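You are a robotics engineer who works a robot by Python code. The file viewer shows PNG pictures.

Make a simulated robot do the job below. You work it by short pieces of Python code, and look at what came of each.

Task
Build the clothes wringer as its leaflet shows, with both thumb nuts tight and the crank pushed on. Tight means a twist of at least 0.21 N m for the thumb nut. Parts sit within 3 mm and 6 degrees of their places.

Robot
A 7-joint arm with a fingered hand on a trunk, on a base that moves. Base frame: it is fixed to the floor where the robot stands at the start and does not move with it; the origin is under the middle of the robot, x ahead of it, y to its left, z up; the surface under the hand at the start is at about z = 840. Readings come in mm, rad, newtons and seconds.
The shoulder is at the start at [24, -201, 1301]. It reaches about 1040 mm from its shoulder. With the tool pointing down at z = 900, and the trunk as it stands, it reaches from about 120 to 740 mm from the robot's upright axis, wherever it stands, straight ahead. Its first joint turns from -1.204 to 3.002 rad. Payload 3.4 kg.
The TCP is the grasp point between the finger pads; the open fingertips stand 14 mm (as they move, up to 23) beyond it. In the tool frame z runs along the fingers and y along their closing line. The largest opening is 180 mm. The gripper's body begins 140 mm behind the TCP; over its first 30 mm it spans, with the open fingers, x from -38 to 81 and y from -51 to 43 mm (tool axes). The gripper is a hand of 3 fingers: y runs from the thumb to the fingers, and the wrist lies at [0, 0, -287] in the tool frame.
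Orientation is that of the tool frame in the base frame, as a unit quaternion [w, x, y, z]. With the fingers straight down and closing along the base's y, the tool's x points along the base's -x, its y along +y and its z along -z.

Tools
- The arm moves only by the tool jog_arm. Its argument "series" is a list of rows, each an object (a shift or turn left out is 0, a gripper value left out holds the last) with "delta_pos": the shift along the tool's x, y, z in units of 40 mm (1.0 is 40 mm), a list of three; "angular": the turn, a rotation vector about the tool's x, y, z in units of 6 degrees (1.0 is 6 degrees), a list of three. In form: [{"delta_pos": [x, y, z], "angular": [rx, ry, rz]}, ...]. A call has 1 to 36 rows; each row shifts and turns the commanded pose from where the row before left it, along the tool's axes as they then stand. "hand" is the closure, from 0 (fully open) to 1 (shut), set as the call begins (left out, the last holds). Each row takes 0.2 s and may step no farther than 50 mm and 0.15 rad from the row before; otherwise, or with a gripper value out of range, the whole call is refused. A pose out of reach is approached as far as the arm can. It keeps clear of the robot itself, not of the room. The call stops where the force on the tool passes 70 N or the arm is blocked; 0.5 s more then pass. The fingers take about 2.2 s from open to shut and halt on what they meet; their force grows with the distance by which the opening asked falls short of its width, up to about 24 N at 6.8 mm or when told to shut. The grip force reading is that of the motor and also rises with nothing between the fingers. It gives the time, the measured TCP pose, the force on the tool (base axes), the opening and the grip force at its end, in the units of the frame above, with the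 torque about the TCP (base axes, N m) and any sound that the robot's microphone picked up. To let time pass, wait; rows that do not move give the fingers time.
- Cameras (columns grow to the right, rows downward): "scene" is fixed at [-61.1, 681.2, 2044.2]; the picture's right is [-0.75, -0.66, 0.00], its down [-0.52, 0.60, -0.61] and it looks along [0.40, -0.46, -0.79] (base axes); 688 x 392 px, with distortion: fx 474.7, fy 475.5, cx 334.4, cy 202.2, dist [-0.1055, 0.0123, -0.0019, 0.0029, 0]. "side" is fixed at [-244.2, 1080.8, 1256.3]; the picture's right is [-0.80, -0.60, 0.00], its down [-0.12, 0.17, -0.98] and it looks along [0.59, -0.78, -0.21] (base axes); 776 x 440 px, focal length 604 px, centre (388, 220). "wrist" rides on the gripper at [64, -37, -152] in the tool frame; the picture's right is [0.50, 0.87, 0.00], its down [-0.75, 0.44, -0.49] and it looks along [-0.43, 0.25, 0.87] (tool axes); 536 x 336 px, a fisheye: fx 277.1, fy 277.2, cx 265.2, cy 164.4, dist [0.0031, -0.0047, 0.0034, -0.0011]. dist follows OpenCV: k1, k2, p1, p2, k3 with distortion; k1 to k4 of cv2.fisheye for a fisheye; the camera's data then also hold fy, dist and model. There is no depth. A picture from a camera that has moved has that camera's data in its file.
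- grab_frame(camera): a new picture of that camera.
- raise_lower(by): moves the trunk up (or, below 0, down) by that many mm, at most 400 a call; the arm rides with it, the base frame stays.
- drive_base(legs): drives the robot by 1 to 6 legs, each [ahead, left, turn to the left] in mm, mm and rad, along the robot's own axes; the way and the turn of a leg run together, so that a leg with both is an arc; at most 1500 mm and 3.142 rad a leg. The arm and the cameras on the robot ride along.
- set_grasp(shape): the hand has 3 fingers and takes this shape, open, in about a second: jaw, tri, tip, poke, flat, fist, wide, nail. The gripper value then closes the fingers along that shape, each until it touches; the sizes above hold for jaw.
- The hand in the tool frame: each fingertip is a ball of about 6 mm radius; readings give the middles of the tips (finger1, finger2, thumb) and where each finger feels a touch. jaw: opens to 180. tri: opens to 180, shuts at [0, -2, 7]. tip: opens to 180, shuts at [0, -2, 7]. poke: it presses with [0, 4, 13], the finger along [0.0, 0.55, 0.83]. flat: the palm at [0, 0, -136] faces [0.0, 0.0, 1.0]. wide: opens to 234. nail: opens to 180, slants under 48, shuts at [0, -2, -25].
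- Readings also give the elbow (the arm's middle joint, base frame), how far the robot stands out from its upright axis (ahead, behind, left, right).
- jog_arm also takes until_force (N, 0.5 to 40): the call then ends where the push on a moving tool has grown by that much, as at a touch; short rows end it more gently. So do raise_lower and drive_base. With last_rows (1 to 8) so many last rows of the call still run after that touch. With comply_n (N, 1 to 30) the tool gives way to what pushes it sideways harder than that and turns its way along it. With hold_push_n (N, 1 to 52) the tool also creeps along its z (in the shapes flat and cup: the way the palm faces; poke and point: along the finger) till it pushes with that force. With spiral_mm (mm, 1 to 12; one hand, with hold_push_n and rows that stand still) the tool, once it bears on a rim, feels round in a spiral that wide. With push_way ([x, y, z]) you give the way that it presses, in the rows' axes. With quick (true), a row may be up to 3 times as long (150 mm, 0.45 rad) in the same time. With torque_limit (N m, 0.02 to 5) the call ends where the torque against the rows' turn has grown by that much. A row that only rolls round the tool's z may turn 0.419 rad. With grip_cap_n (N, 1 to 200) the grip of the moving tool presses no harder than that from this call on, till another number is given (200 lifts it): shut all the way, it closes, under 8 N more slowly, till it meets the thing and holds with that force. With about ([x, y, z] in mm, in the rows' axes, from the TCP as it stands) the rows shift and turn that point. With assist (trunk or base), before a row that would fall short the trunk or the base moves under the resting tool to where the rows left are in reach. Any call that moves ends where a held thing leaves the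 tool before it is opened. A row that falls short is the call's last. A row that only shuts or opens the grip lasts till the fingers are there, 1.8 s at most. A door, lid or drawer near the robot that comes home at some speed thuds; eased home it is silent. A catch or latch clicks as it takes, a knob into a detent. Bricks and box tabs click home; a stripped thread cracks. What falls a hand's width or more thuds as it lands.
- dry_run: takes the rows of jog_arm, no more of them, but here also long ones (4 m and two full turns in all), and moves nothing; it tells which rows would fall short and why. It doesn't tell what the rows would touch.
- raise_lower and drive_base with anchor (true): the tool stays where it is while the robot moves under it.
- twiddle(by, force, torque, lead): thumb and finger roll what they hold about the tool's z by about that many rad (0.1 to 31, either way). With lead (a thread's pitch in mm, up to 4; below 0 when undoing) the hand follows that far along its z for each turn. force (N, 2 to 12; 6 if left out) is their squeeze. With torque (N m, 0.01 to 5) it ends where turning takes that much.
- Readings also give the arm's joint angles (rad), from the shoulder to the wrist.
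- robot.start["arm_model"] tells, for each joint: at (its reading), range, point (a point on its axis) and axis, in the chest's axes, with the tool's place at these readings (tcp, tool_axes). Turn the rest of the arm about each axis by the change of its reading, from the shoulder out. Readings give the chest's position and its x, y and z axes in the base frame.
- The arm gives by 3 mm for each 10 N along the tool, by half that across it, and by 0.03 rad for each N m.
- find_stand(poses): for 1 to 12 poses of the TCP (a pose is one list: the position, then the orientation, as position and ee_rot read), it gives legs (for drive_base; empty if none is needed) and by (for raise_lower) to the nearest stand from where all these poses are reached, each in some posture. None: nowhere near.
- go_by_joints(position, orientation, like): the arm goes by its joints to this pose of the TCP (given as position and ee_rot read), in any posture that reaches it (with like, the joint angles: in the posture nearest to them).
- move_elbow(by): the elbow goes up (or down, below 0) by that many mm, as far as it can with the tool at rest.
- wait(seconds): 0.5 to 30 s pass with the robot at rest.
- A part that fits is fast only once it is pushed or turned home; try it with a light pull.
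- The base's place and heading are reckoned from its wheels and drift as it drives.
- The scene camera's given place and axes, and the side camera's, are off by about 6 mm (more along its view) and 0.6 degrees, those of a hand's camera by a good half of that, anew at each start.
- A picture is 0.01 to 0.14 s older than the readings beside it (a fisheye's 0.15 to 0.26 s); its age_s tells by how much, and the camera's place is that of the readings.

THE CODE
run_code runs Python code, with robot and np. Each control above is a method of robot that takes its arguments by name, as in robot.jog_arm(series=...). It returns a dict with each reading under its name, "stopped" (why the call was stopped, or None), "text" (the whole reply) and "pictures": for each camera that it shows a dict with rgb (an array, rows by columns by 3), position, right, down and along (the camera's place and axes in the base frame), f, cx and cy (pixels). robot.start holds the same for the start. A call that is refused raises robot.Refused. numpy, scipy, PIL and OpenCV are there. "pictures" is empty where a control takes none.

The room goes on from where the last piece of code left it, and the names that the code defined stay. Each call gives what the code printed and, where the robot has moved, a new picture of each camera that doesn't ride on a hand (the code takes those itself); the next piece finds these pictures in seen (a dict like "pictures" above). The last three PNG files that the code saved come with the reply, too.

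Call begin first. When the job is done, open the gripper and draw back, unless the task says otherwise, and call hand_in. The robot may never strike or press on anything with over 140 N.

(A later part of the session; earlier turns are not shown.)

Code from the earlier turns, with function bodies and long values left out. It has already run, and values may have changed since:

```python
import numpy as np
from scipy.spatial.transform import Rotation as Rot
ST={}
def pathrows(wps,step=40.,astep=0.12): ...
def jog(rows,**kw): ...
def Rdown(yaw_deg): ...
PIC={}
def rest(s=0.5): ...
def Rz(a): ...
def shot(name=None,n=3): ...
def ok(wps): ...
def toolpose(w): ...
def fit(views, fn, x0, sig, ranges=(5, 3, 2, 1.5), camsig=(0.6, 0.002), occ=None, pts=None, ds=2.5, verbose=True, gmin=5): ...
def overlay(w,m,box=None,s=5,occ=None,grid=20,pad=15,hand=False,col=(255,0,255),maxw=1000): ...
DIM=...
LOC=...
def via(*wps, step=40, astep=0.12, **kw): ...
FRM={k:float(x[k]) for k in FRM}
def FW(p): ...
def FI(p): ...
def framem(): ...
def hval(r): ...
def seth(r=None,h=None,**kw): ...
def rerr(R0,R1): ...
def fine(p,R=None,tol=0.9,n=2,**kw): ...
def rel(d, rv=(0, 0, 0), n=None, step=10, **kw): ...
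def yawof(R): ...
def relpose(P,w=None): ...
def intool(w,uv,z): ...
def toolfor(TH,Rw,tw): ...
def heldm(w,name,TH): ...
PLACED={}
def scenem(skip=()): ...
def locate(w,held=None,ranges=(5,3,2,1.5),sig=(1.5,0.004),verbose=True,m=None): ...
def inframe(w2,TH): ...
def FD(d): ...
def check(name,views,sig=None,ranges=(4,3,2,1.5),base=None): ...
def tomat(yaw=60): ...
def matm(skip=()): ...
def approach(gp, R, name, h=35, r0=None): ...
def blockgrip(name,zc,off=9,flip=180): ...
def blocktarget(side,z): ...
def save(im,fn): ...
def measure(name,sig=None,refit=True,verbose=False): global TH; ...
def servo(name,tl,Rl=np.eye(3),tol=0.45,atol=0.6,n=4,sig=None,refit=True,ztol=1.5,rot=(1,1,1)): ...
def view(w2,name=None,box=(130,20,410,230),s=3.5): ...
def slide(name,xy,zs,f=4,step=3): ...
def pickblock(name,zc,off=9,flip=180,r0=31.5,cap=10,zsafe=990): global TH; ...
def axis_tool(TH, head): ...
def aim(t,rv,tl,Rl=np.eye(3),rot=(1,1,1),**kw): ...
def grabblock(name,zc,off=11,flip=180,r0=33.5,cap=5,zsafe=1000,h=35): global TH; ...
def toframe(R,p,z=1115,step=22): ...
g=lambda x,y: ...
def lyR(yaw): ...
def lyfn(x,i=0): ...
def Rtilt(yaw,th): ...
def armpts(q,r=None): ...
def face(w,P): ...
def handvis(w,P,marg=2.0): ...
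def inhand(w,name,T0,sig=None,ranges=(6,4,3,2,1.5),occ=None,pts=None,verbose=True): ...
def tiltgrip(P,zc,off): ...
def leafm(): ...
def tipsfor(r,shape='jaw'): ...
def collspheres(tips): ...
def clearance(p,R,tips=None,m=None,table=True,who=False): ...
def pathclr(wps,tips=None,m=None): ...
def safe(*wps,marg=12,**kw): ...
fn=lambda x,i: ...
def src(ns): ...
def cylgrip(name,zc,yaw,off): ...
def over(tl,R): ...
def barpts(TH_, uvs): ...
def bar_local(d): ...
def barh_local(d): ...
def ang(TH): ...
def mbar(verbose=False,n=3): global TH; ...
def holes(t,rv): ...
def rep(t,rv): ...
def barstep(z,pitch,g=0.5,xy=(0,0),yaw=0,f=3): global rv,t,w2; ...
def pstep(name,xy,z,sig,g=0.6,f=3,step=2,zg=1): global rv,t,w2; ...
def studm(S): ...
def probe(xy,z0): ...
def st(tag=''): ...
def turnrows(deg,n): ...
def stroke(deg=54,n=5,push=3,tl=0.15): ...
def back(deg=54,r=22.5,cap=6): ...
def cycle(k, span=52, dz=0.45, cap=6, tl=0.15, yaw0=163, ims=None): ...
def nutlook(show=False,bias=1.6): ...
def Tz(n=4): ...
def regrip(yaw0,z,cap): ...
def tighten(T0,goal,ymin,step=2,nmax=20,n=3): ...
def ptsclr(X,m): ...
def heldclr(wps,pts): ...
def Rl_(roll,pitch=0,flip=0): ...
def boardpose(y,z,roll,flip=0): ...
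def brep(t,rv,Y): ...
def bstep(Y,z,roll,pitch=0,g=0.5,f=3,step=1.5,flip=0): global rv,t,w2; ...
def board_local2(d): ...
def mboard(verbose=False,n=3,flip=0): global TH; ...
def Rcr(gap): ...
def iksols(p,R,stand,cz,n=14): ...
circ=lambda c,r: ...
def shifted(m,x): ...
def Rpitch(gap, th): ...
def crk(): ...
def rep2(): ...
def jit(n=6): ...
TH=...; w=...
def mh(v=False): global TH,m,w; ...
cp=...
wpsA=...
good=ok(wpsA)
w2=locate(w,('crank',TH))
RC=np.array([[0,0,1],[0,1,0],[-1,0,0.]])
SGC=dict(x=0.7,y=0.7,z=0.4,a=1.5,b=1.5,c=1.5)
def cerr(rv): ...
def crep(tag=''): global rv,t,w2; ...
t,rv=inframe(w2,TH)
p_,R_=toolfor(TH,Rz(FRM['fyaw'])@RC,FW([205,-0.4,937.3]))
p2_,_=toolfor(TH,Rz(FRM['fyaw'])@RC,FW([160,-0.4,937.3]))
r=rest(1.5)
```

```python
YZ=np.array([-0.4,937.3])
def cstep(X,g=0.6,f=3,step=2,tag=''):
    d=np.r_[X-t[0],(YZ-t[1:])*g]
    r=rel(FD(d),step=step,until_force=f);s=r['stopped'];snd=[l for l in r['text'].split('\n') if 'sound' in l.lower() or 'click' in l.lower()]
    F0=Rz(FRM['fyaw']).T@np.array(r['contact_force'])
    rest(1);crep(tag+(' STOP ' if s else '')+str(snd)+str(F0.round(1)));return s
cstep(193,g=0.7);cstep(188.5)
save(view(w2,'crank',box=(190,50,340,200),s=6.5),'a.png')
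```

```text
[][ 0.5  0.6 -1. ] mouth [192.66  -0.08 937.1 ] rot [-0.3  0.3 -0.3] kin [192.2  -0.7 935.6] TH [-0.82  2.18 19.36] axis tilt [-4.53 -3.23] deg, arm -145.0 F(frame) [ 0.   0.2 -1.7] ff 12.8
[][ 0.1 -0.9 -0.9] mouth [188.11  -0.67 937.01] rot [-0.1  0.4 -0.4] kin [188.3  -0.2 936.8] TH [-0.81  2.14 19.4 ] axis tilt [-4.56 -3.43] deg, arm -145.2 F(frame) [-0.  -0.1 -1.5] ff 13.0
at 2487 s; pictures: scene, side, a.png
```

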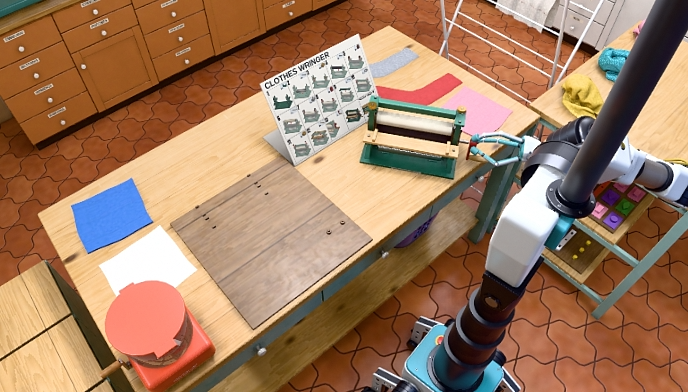

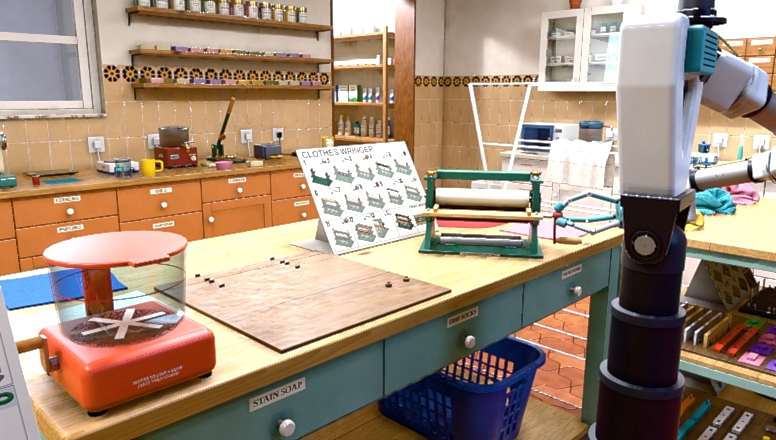

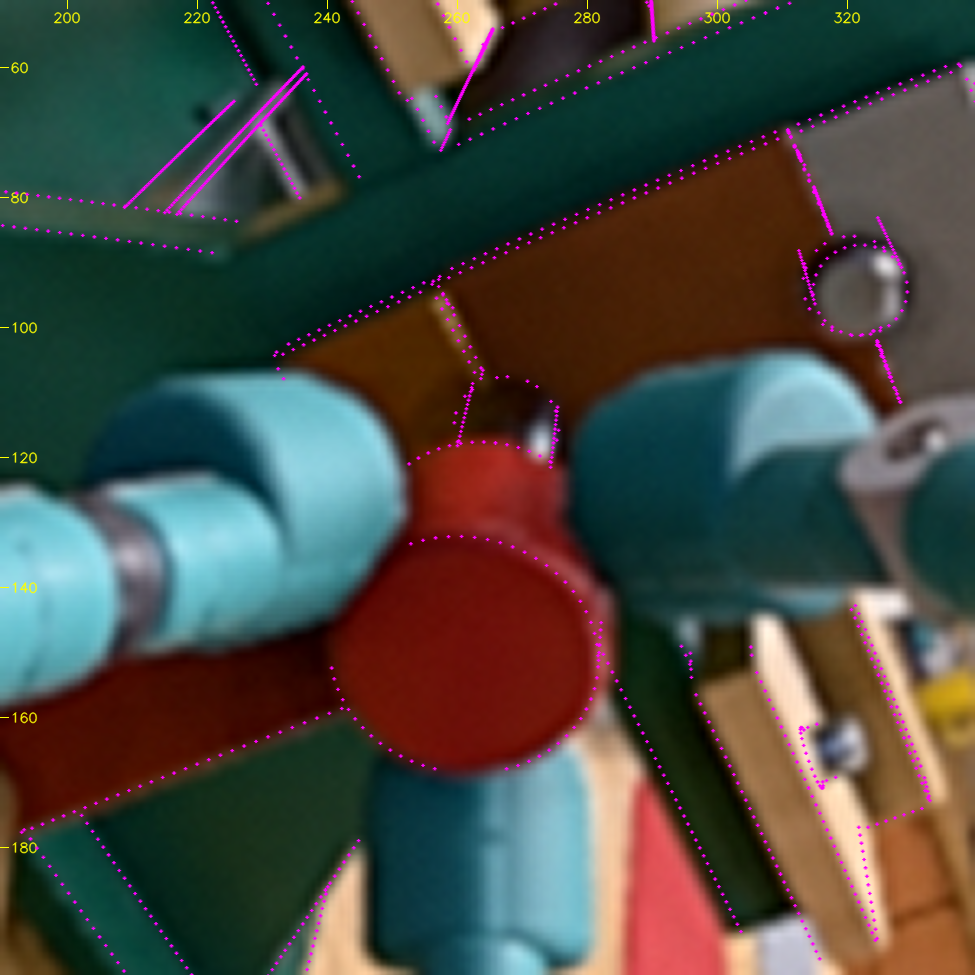

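```python
for X in(185,182,179):
    if cstep(X,g=0.5,step=1.5): break
save(view(w2,'crank',box=(190,30,340,180),s=6.5),'a.png')
```

```text
[][-0.4 -0.1 -1.6] mouth [185.34  -0.41 937.  ] rot [-0.1  0.6 -0. ] kin [185.7  -0.4 936.9] TH [-0.85  1.91 19.44] axis tilt [-4.9  -3.19] deg, arm -145.2 F(frame) [-0.   0.2 -1.7] ff 13.3
[][-0.2  0.2 -0.8] mouth [181.62  -0.79 936.89] rot [-0.2  0.6 -0. ] kin [182.4  -2.  937.5] TH [-0.86  1.85 19.49] axis tilt [-4.89 -3.22] deg, arm -145.1 F(frame) [ 0.2  0.3 -1.2] ff 12.8
[][ 0.5 -1.  -1.5] mouth [179.27  -0.05 937.04] rot [ 0.6  0.4 -0.7] kin [179.9  -1.1 936.8] TH [-1.1   1.82 19.55] axis tilt [-4.35 -3.6 ] deg, arm -145.9 F(frame) [ 0.2 -0.5 -2.5] ff 13.1
at 2496 s; pictures: scene, side, a.png
```

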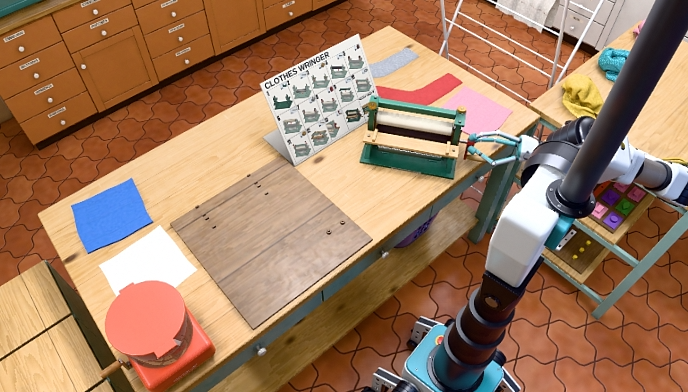

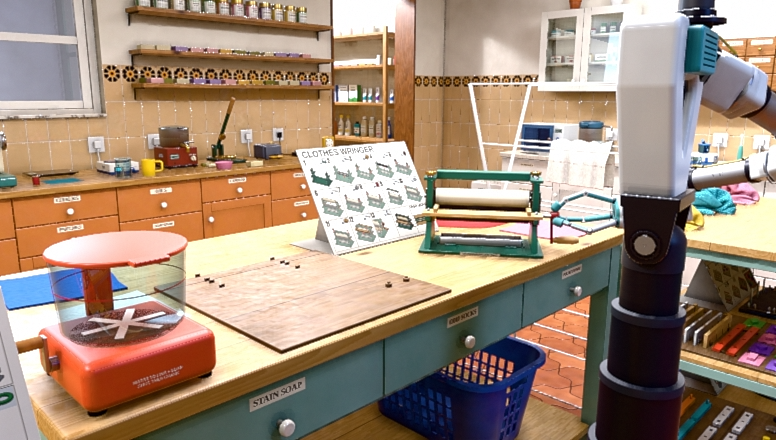

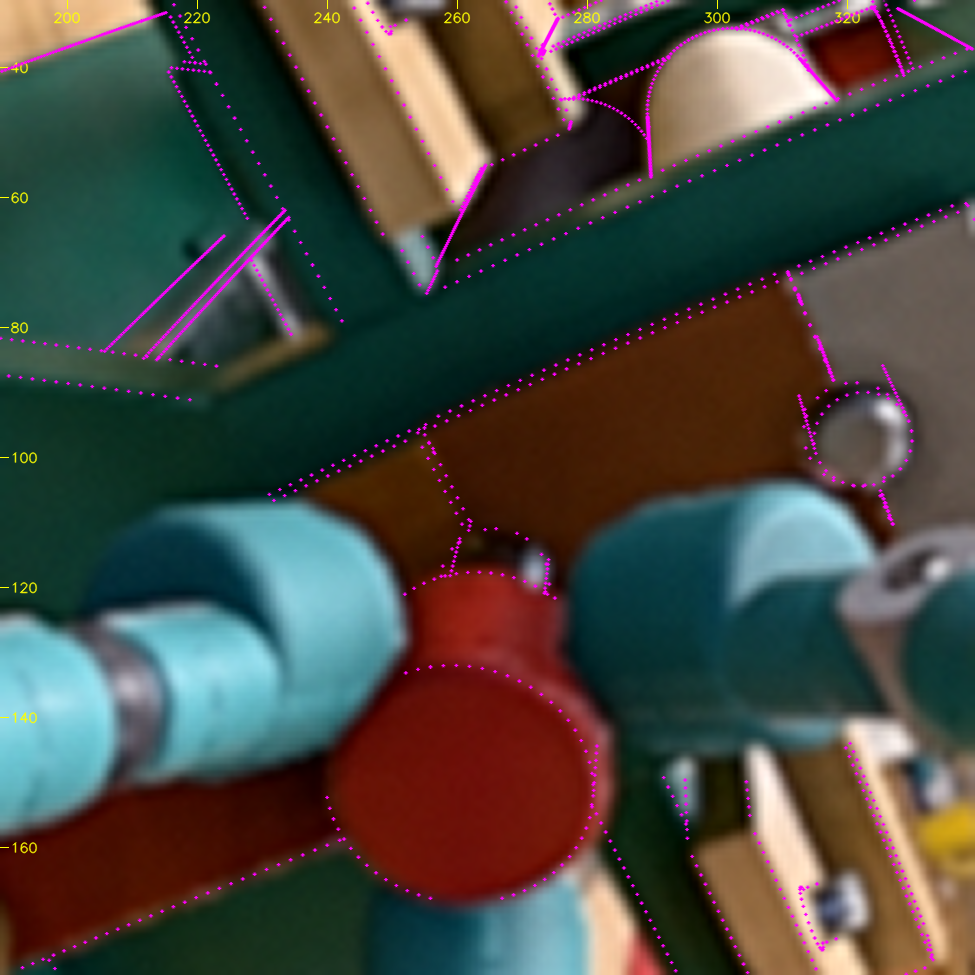

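```python
YZ=np.array([-0.3,936.9])
for X in(176,173,170,167):
    if cstep(X,g=0.4,step=1.5): break
save(view(w2,'crank',box=(190,30,340,180),s=6.5),'a.png')
```

```text
[][-0.7  0.9 -1.8] mouth [175.99  -0.35 936.62] rot [ 1.3  0.8 -1.1] kin [176.5  -0.5 936.4] TH [-1.11  1.99 19.57] axis tilt [-4.48 -4.2 ] deg, arm -146.6 F(frame) [-0.1 -0.  -1.2] ff 12.9
[][ 0.5 -1.3 -0.9] mouth [172.08  -0.13 936.71] rot [ 1.3  0.8 -1.2] kin [172.2   0.1 935.8] TH [-1.14  1.96 19.61] axis tilt [-4.4  -4.25] deg, arm -146.6 F(frame) [-0.1 -0.2 -1.4] ff 12.8
[][ 1.8  0.6 -2.3] mouth [171.49  -0.37 936.79] rot [ 1.5  0.5 -0.9] kin [171.6  -0.3 935.8] TH [-1.32  1.78 19.52] axis tilt [-4.38 -3.81] deg, arm -146.8 F(frame) [ 0.9  0.7 -3.3] ff 13.3
[][ 1.   0.2 -3. ] mouth [166.86  -0.16 937.04] rot [ 0.4  2.1 -1.1] kin [167.4  -1.2 937. ] TH [-1.23  2.1  19.39] axis tilt [-5.53 -4.92] deg, arm -145.7 F(frame) [ 1.2  0.6 -1. ] ff 12.8
at 2506 s; pictures: scene, side, a.png
```

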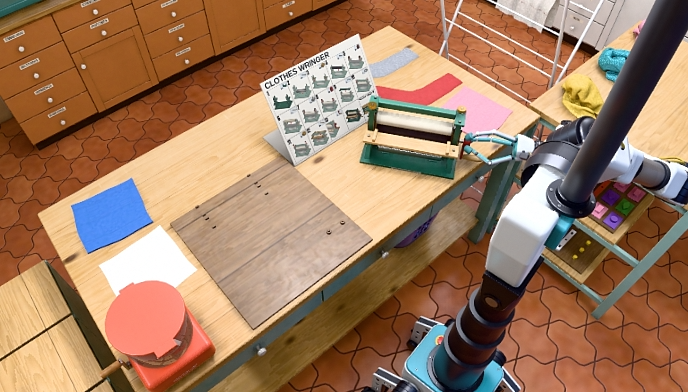

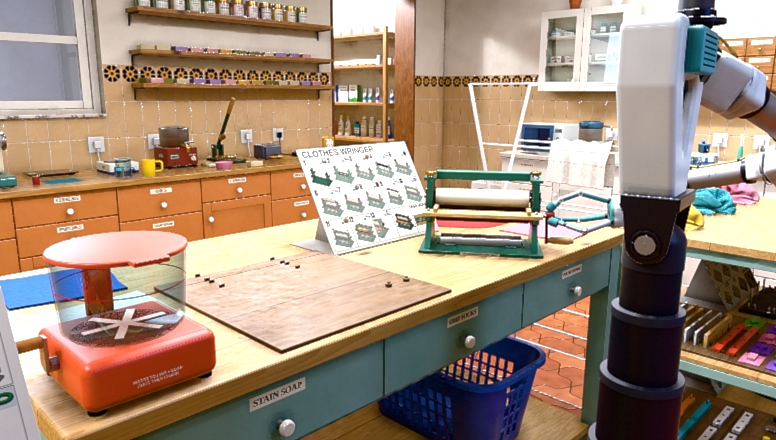

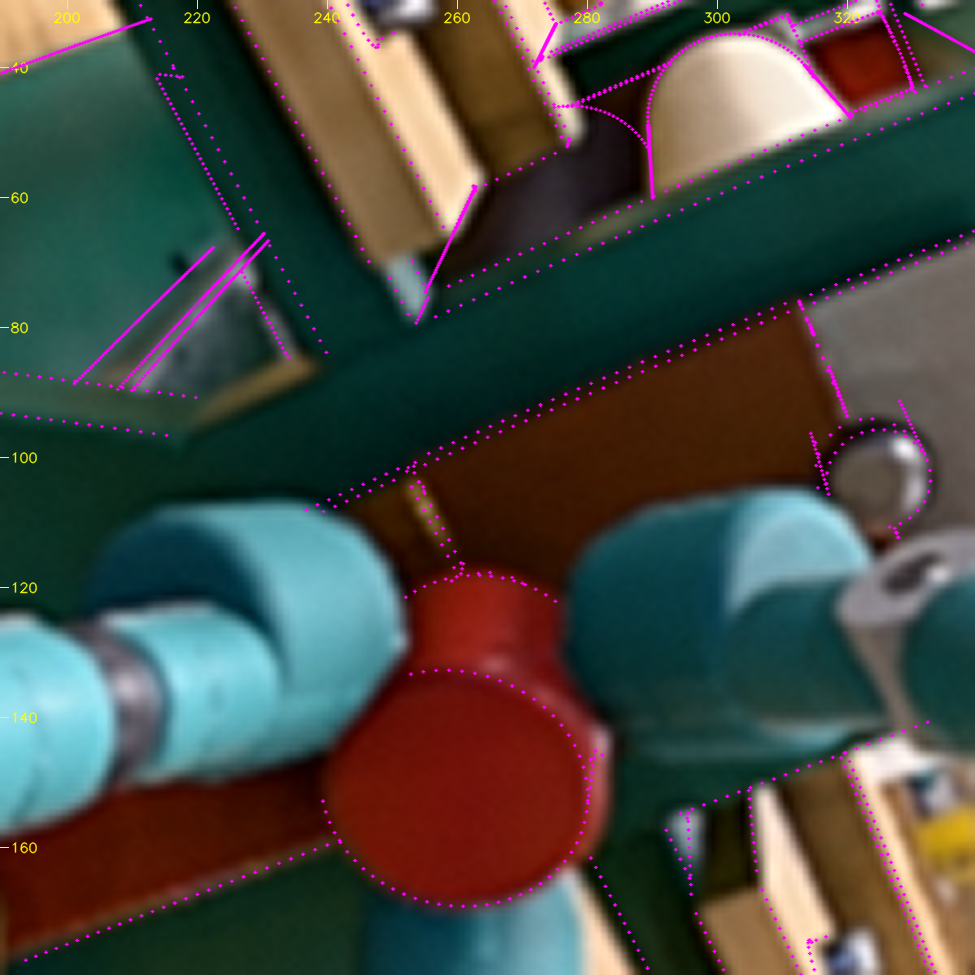

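```python
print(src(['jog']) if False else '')
def push(dx,f,n=None):
    r=rel(FD([-dx,0,0]),step=1.0,until_force=f);s=r['stopped'];extra=[l for l in r['text'].split('\n') if any(k in l.lower() for k in('sound','click','stop'))]
    F0=Rz(FRM['fyaw']).T@np.array(r['contact_force'])
    rest(1);crep(str(extra)+str(F0.round(1)));return s
for i in range(4):
    if push(2.5,5): break
save(view(w2,'crank',box=(120,10,380,270),s=3.8),'a.png')
```

```text
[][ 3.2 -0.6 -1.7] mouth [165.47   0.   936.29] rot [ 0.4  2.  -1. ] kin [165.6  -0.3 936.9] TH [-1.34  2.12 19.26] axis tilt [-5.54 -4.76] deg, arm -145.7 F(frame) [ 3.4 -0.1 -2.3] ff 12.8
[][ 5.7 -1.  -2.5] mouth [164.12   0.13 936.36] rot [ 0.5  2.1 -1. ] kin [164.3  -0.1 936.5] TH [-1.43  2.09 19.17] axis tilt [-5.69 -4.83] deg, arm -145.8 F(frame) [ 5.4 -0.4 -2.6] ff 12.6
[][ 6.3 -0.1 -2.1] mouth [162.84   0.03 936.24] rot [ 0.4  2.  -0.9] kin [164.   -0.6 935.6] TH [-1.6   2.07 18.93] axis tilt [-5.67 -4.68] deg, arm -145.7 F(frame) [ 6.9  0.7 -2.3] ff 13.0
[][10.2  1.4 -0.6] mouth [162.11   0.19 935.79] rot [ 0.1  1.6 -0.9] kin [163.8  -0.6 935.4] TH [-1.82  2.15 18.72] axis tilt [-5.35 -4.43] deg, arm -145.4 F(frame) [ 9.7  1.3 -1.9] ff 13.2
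at 2517 s; pictures: scene, side, a.png
```

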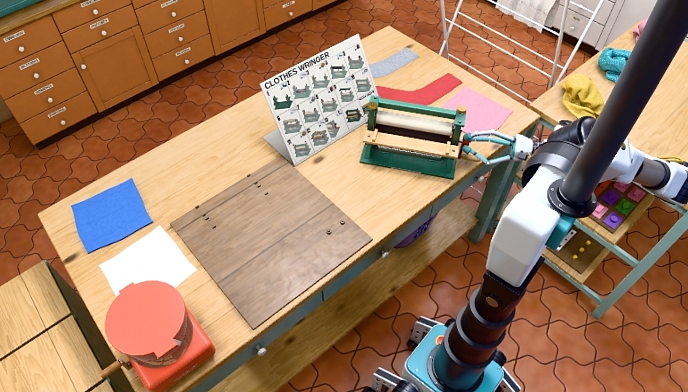

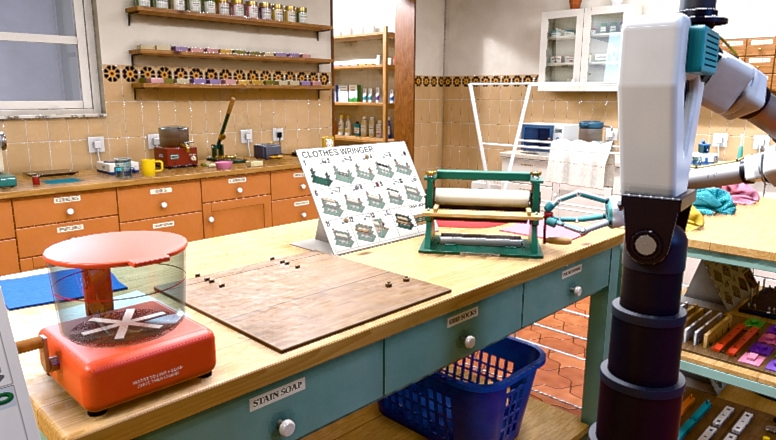

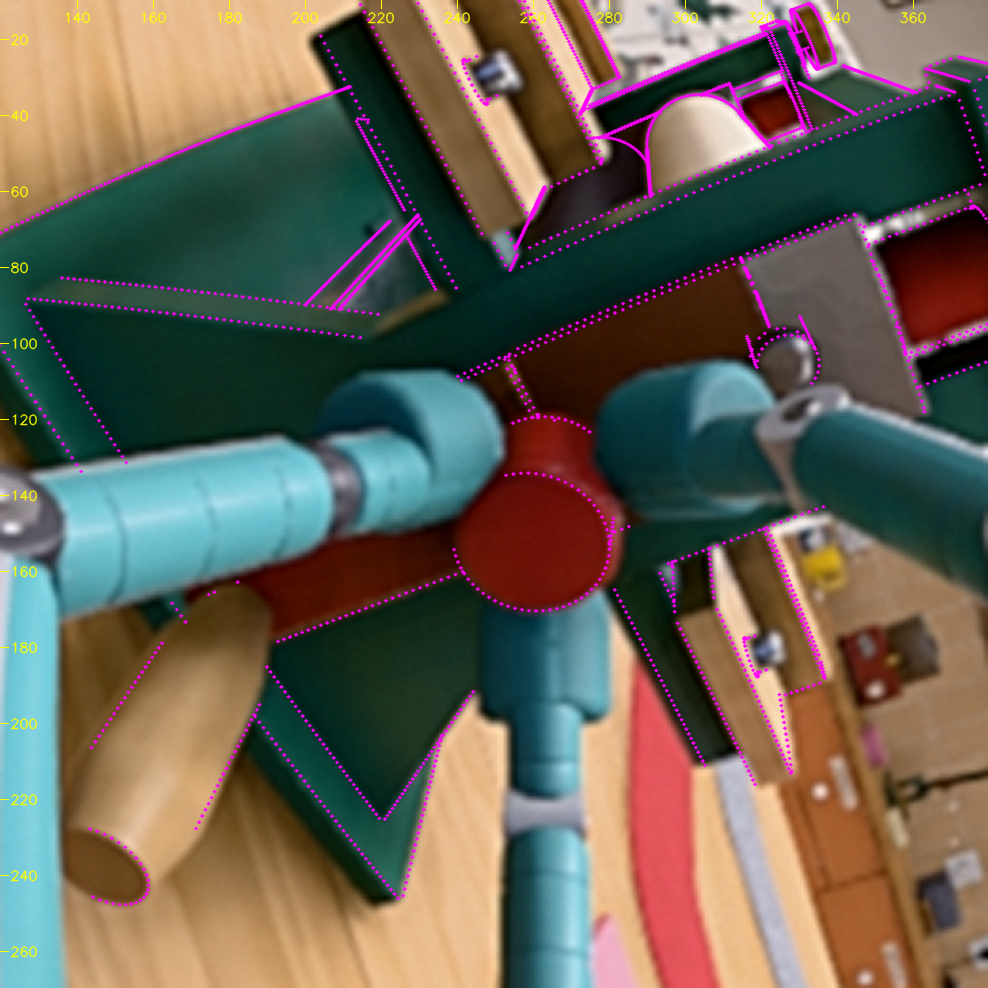

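```python
for i in range(4):
    push(2.5,5)
    if (Rz(FRM['fyaw']).T@np.array(ST['r']['mean force']))[0]>16: break
print(ST['r']['text'])
save(view(w2,'crank',box=(120,10,380,270),s=3.8),'a.png')
```

```text
[][15.1  0.  -1.3] mouth [162.19   0.3  935.71] rot [ 0.   1.4 -1. ] kin [163.4  -0.2 935.5] TH [-2.    2.11 18.42] axis tilt [-5.18 -4.4 ] deg, arm -145.3 F(frame) [14.1  0.3 -0.8] ff 13.0
[][17.3  0.9  0.1] mouth [162.03   0.46 935.49] rot [-0.3  1.  -1.1] kin [163.5   0.3 935. ] TH [-2.29  2.23 18.08] axis tilt [-4.81 -4.17] deg, arm -145.0 F(frame) [17.8  0.7 -0.2] ff 13.5
clock: 2522.5
position: [347.1, -429.1, 937.8]
ee_rot: [0.044, 0.636, 0.38, 0.67]
contact_force: [-15.8, -9.3, -0.1]
mean force: [-15.51, -8.81, -0.2]
wrist_torque: [-0.01, -0.01, -0.02]
width: 23.6
finger_force: 13.5
shape: jaw
fingertips: [[12.7, 9.7, 5.9], [-15.7, 9.4, 6.0], [0.4, -13.7, 5.7]]
touch: [[8.9, 7.3, 6.5], [-12.2, 7.0, 6.5], [-0.8, -11.3, 6.0]]
joint angles: [2.128, 2.463, -2.436, 1.941, 2.702, -0.721, -0.894]
elbow: [-210.2, -457.1, 1143.9]
trunk travel left (down, up): [-420.0, 122.0]
robot x, y, heading: [-7.8, 7.3, 0.006]
stands out: [372.0, 282.0, 267.0, 630.0]
chest position: [-8.3, -6.6, 1314.6]
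chest axes: [[0.9999, 0.0104, -0.0069], [-0.0104, 0.9999, 0.0083], [0.007, -0.0082, 0.9999]]
at 2522 s; pictures: scene, side, a.png
```

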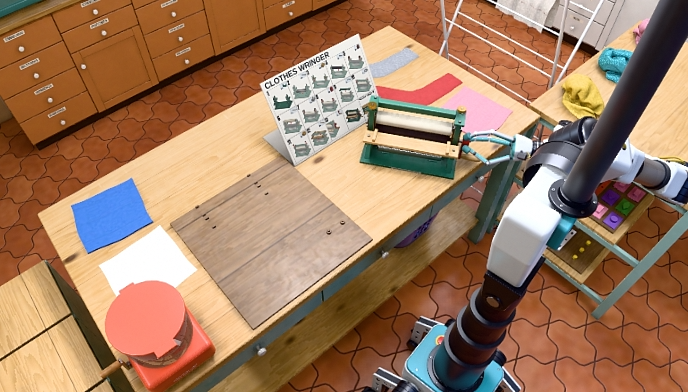

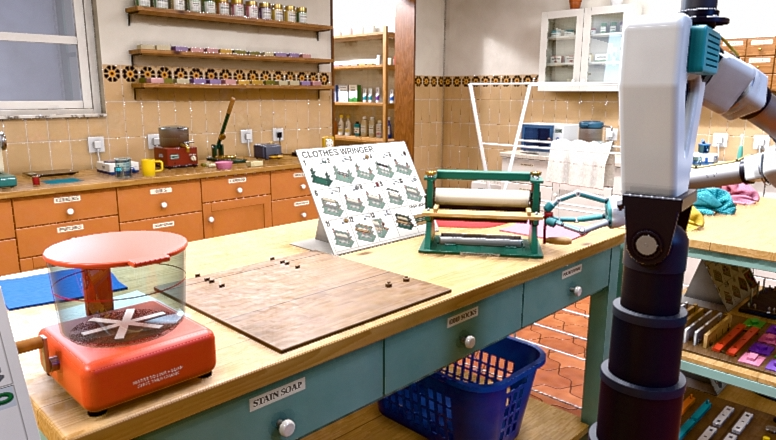

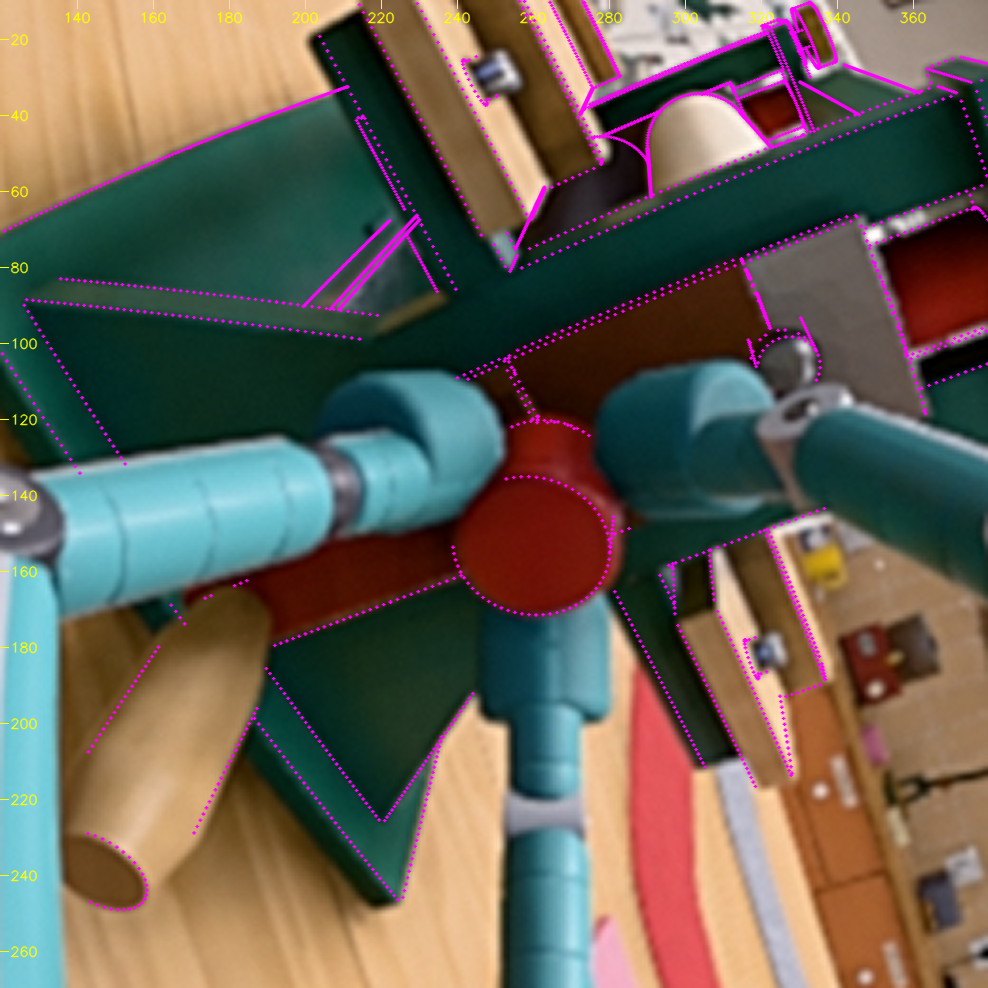

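```python
r=jog([{}]*2,hand=1.0,grip_cap_n=18);rest(1)
Fx=lambda:(Rz(FRM['fyaw']).T@np.array(ST['r']['mean force']))[0]
for i in range(3):
    push(2.5,5)
    if Fx()>24: break
print('--- easing off')
for i in range(8):
    F=Fx()
    if F<1.5: break
    r=rel(FD([min(6,max(1.0,F*0.55)),0,0]),step=1.5);rest(1);crep()
save(view(w2,'crank',box=(120,10,380,270),s=3.8),'a.png')
```

```text
[][21.1  1.   2. ] mouth [160.56   1.09 935.22] rot [-0.2  1.  -0.3] kin [162.5   0.2 933.8] TH [-3.33  2.68 17.82] axis tilt [-5.35 -3.54] deg, arm -145.1 F(frame) [20.   0.9  1.4] ff 17.7
[][21.8  0.3  1.6] mouth [159.21   2.09 934.63] rot [-0.6  0.9 -0.6] kin [159.3   1.9 934.6] TH [-4.67  3.36 17.46] axis tilt [-5.11 -3.72] deg, arm -144.7 F(frame) [20.3  0.4  1.8] ff 17.9
[][22.7 -1.9  1.4] mouth [156.9    3.33 934.23] rot [-0.5  1.2 -1.4] kin [156.5   2.9 934.6] TH [-5.84  3.95 17.16] axis tilt [-4.85 -4.58] deg, arm -144.9 F(frame) [20.8 -0.5  1.3] ff 17.7
--- easing off
 mouth [158.09   3.22 934.26] rot [-0.8  1.1 -0.9] kin [157.8   2.1 932.9] TH [-6.03  4.09 17.07] axis tilt [-4.96 -4.1 ] deg, arm -144.5 F(frame) [11.6  0.5  1.5] ff 18.1
 mouth [158.72   2.5  934.21] rot [-1.1  0.1 -0.7] kin [160.    1.9 933.6] TH [-5.73  3.81 17.13] axis tilt [-4.19 -3.4 ] deg, arm -144.3 F(frame) [ 0.3  1.  -0.5] ff 17.3
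at 2537 s; pictures: scene, side, a.png
```

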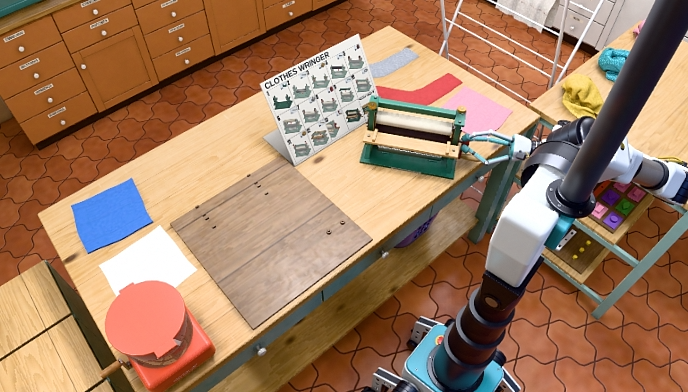

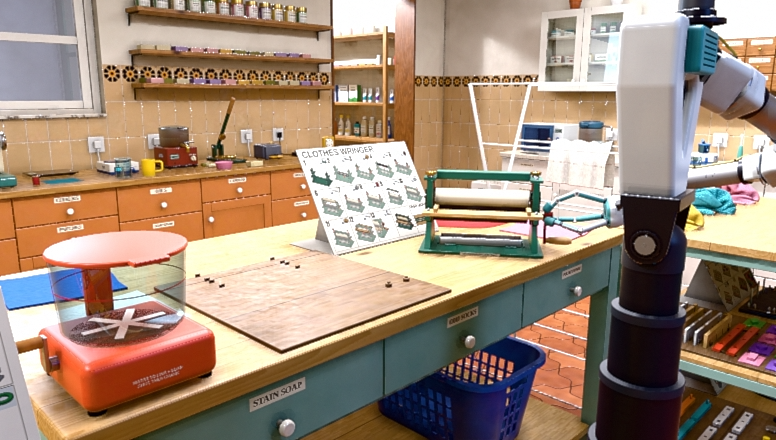

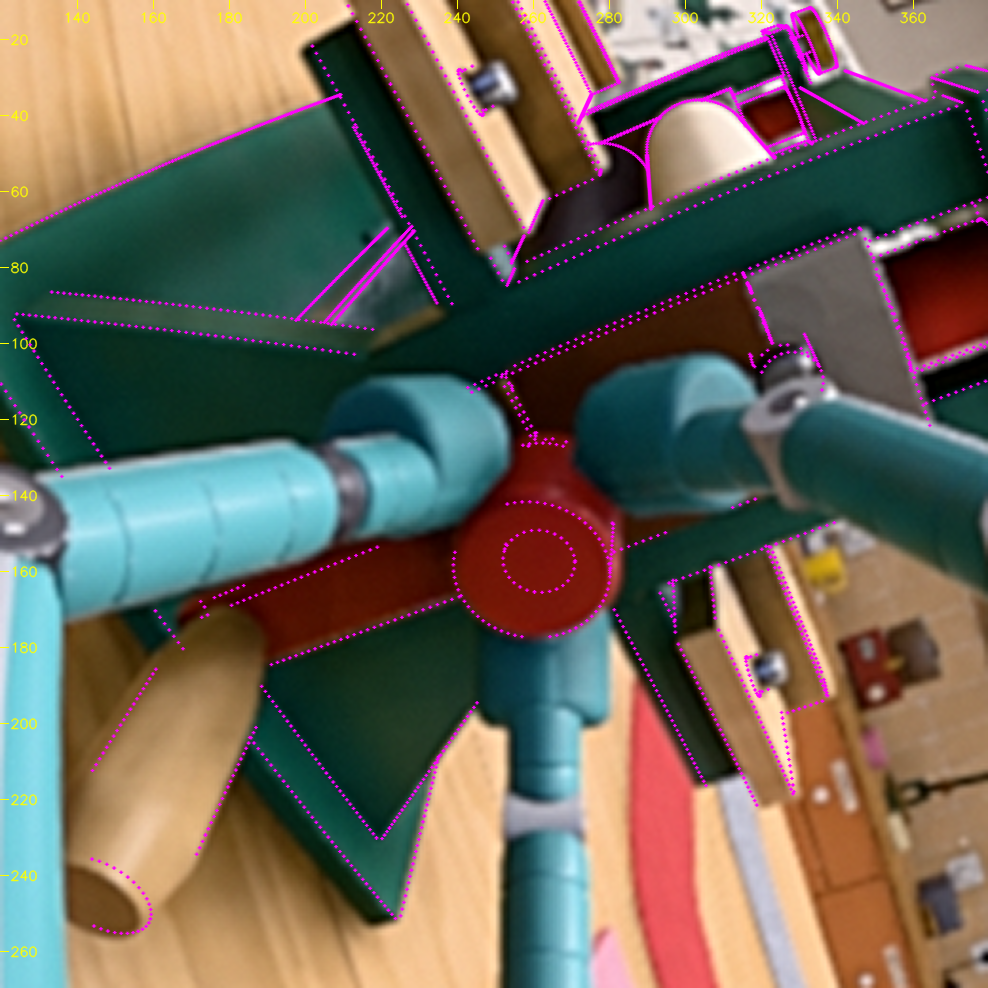

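```python
def crankm(x): 
    Rl=Rot.from_rotvec(np.radians([x['a'],x['b'],x['c']])).as_matrix()@RC
    return LOC['crank'](DIM).tf(Rz(FRM['fyaw'])@Rl,FW([x['X'],x['Y'],x['Z']]))
CK=dict(X=162,Y=-0.3,Z=936.9,a=0,b=0.7,c=-0.5)
def cfit(views,x0=None,sig=None,ranges=(4,3,2,1.5),verbose=True):
    x0=x0 or CK;base=scenem()
    ws=[fit([w],lambda x,i:base,{},{},camsig=(1.5,0.004),occ=crankm(x0),ranges=(5,3,2,1.5),ds=2.5,verbose=False)[1][0] for w in views]
    x,_=fit(ws,lambda x,i:crankm(x),dict(x0,Y=-0.3,Z=936.9),sig or dict(X=4,Y=0.15,Z=0.15,a=4,b=1.5,c=1.5),ranges=ranges,camsig=None,occ=base,ds=1.5,verbose=verbose)
    return x,ws
rest(1);w=shot('P1');x,ws=cfit([w])
p,R=toolpose(ws[0]);print('TCP vision',FI(p),'kin',FI(ST['p']),'tips X',[FI(p+R@np.array(q))[0].round(1) for q in ST['r']['fingertips']])
save(overlay(ws[0],scenem()+crankm(x),box=(120,10,380,270),s=3.8),'a.png')
```

```text
fit X=163.90(0.24) Y=-0.29(0.13) Z=936.91(0.14) a=-1.37(0.27) b=-1.20(0.44) c=-0.39(0.32) | n=144 med=0.42
TCP vision [175.69  -3.98 938.37] kin [176.84  -4.45 937.77] tips X [np.float64(168.3), np.float64(169.4), np.float64(171.5)]
at 2539 s; pictures: scene, side, a.png
```

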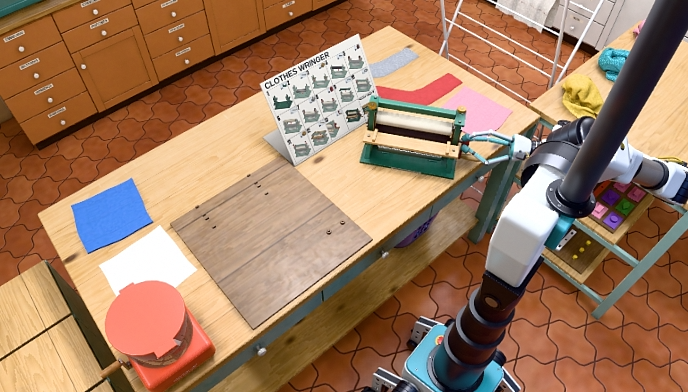

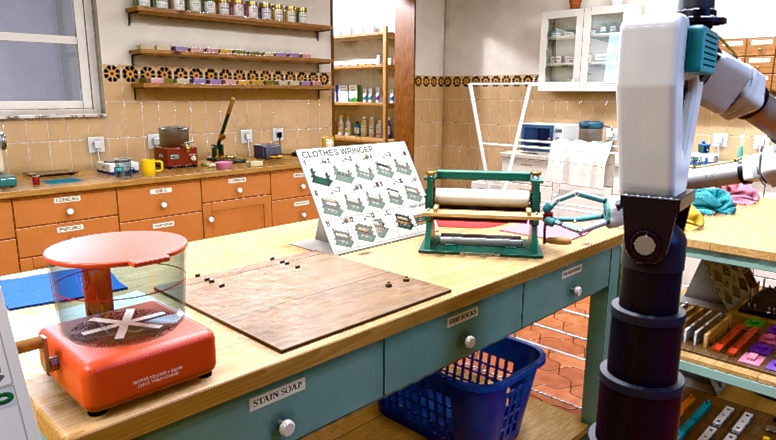

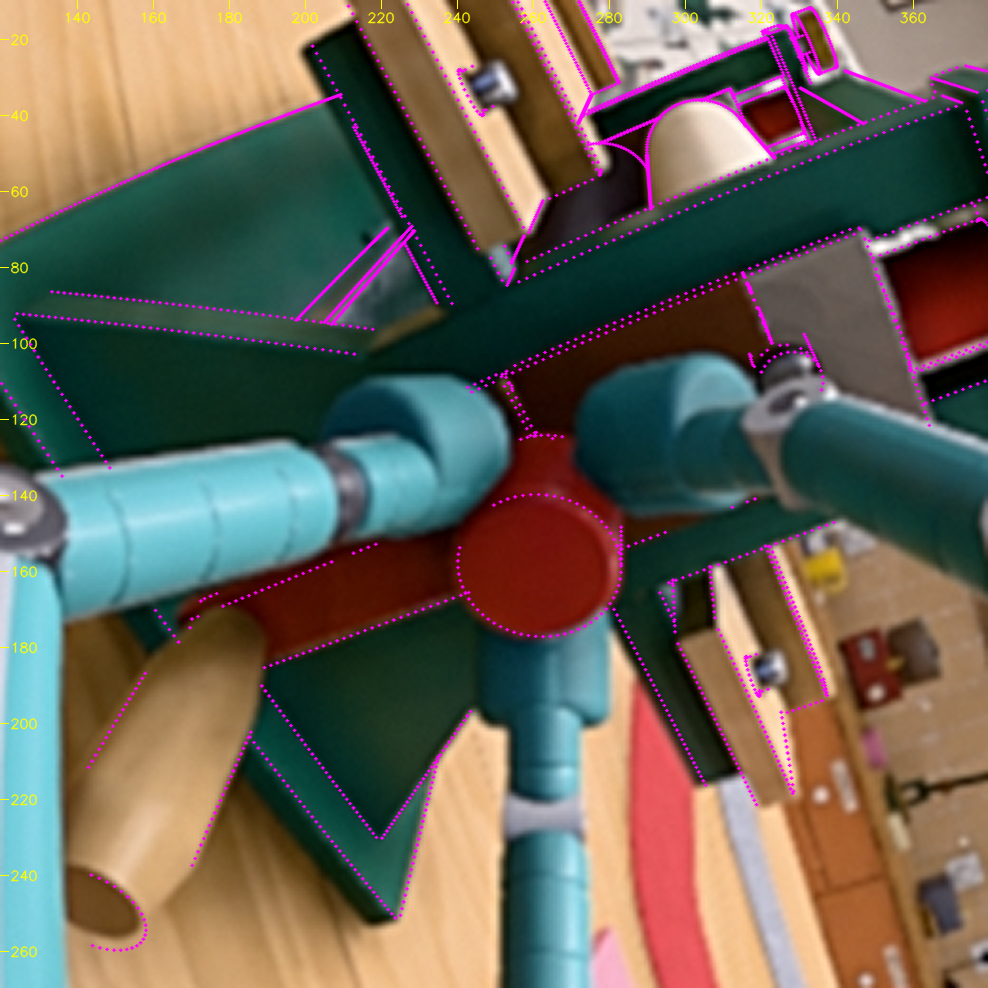

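```python
r=seth(27);st('open');w=shot('P2')
r=rel(FD([25,0,0]),step=4,until_force=3);st('back');r=rel(FD([40,0,0]),step=10);rest(1);st('back')
seth(50)
w=shot('P3');x,ws=cfit([PIC['P2'],w],dict(CK,X=163))
save(overlay(ws[1],scenem()+crankm(x),box=(160,10,360,210),s=5),'a.png');save(overlay(ws[0],scenem()+crankm(x),box=(120,10,380,270),s=3.8),'b.png')
```

```text
open z 938.0 xy [176.7  -4.8] yaw -59.0 F [-0.7, 0.2, 0.5] [0.09, 0.31, -0.17] T [-0.03, 0.01, 0.01] w 43.1 ff 0.1  
back z 939.7 xy [201.4  -4.6] yaw -59.0 F [-0.9, 1.0, 0.3] None T [0.01, -0.02, 0.02] w 43.3 ff 0.0  
back z 938.7 xy [241.7  -5.7] yaw -59.0 F [0.3, -0.2, -0.4] [0.17, -0.29, -0.19] T [0.02, -0.01, 0.03] w 43.3 ff 0.1  
fit X=163.30(0.17) Y=-0.29(0.10) Z=936.93(0.11) a=0.27(0.17) b=2.96(0.25) c=-0.54(0.17) | n=585 med=0.56
at 2547 s; pictures: scene, side, a.png, b.png
```

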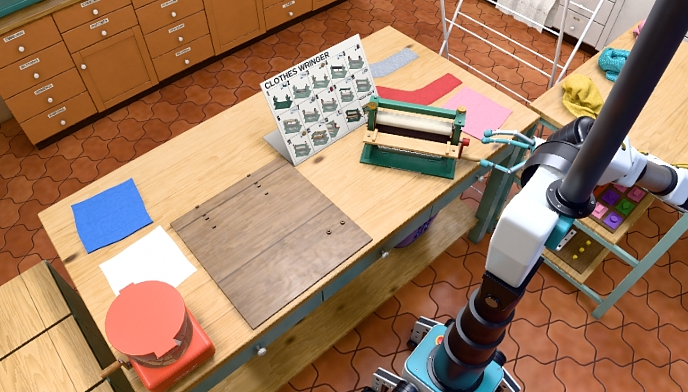

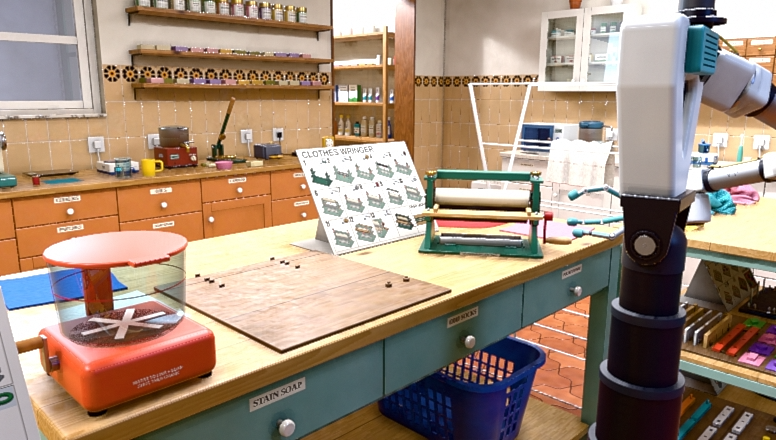

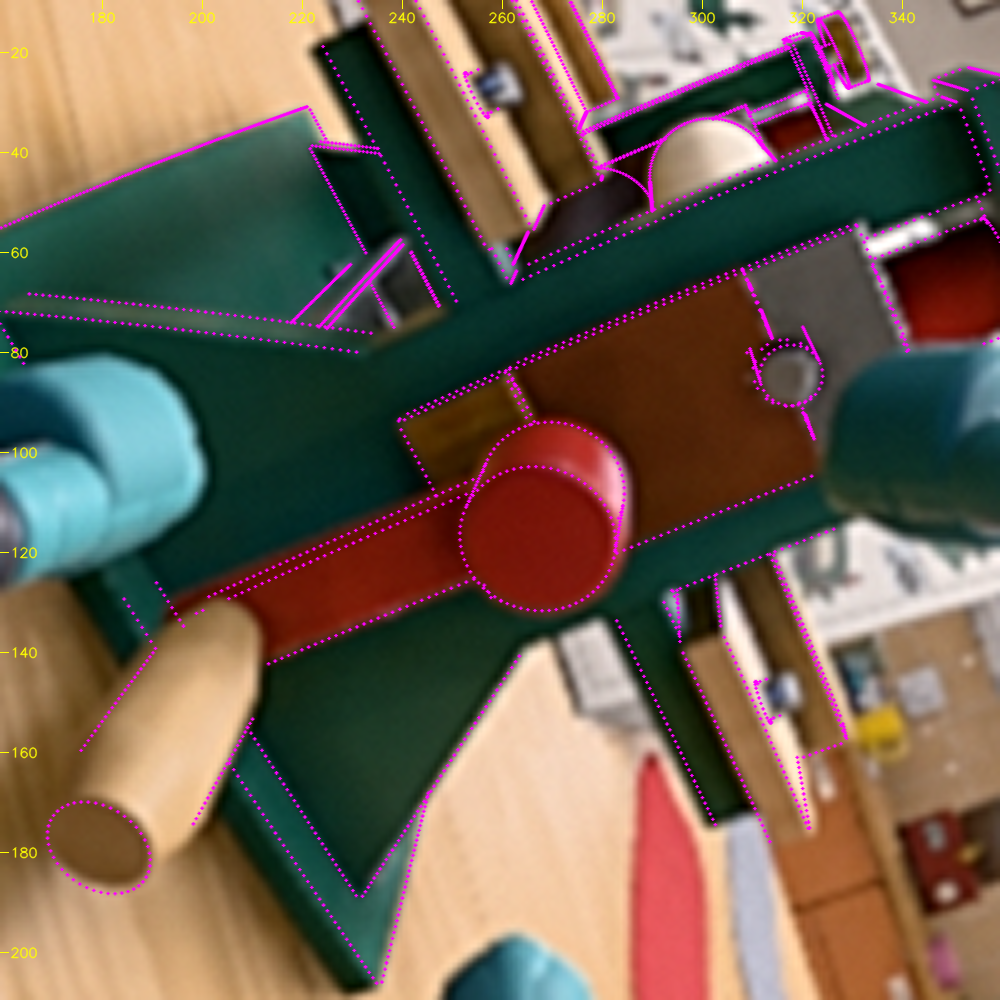

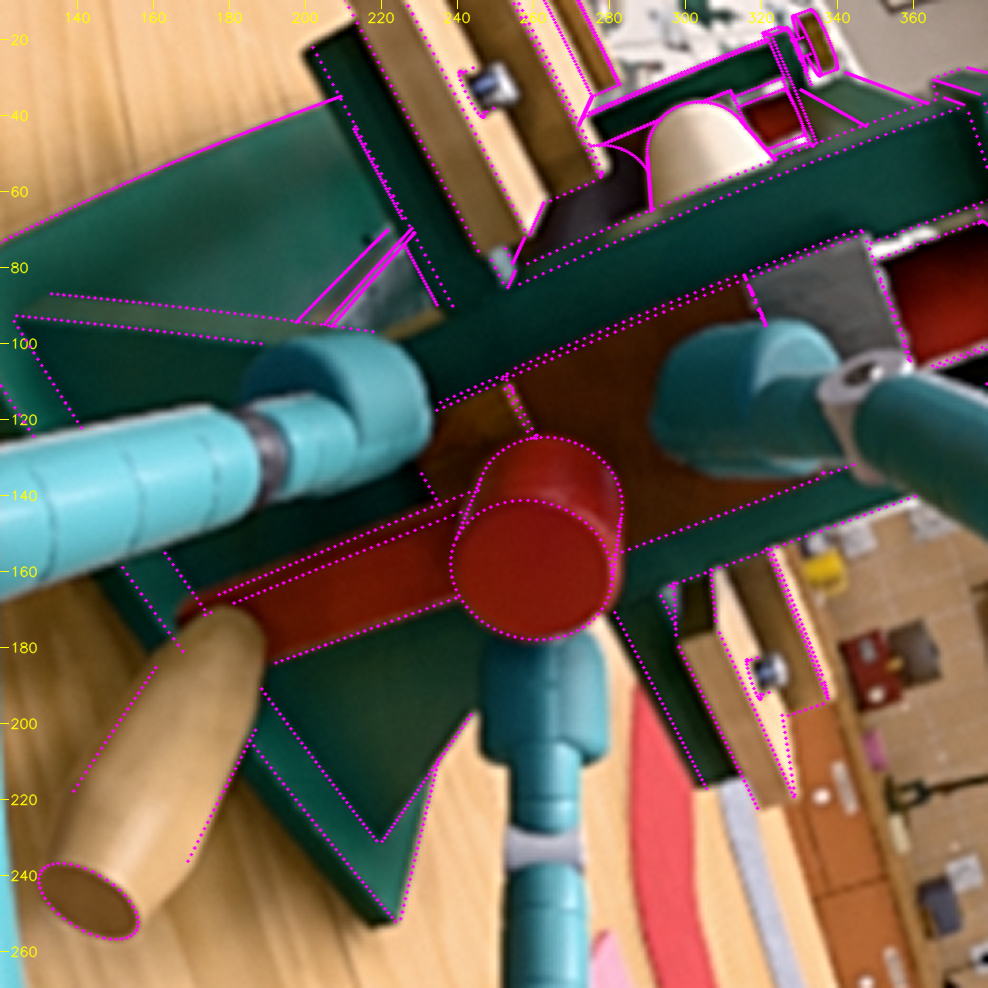

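```python
CK=x;PLACED['crank']=(Rot.from_rotvec(np.radians([x['a'],x['b'],x['c']])).as_matrix()@RC,np.array([x['X'],x['Y'],x['Z']]))
def cfit(views,x0=None,sig=None,ranges=(4,3,2,1.5),verbose=True):
    x0=x0 or CK;base=scenem(skip=('crank',))
    ws=[fit([w],lambda x,i:base,{},{},camsig=(1.5,0.004),occ=crankm(x0),ranges=(5,3,2,1.5),ds=2.5,verbose=False)[1][0] for w in views]
    x,_=fit(ws,lambda x,i:crankm(x),dict(x0,Y=-0.3,Z=936.9),sig or dict(X=4,Y=0.5,Z=0.5,a=4,b=2,c=2),ranges=ranges,camsig=None,occ=base,ds=1.5,verbose=verbose)
    return x,ws
wpsB=[(FW([275,-3,960]),ST['R']),(FW([275,0,1010]),Rpitch(210,70)),(FW([265,0,1040]),Rpitch(210,45)),(FW([250,0,1050]),Rpitch(210,20)),(FW([235,-10,1050]),Rpitch(210,0))]
print(pathclr(wpsB),ok(wpsB))
r=safe(*wpsB,marg=8);r=rest(1.5);print(r['joint angles'],r['elbow'])
w=shot('P4');x,ws=cfit([w])
save(overlay(ws[0],scenem(skip=('crank',))+crankm(x),box=(150,10,400,230),s=4),'a.png')
```

```text
[36.08 60.38 69.47 41.66 23.12] True
[-0.031, 2.541, -0.485, 2.44, 2.128, -0.604, 0.915] [61.1, -425.2, 1620.3]
fit X=163.42(0.11) Y=-0.15(0.24) Z=937.07(0.46) a=-2.76(0.35) b=0.31(0.21) c=-0.65(0.55) | n=264 med=0.31
at 2553 s; pictures: scene, side, a.png
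```

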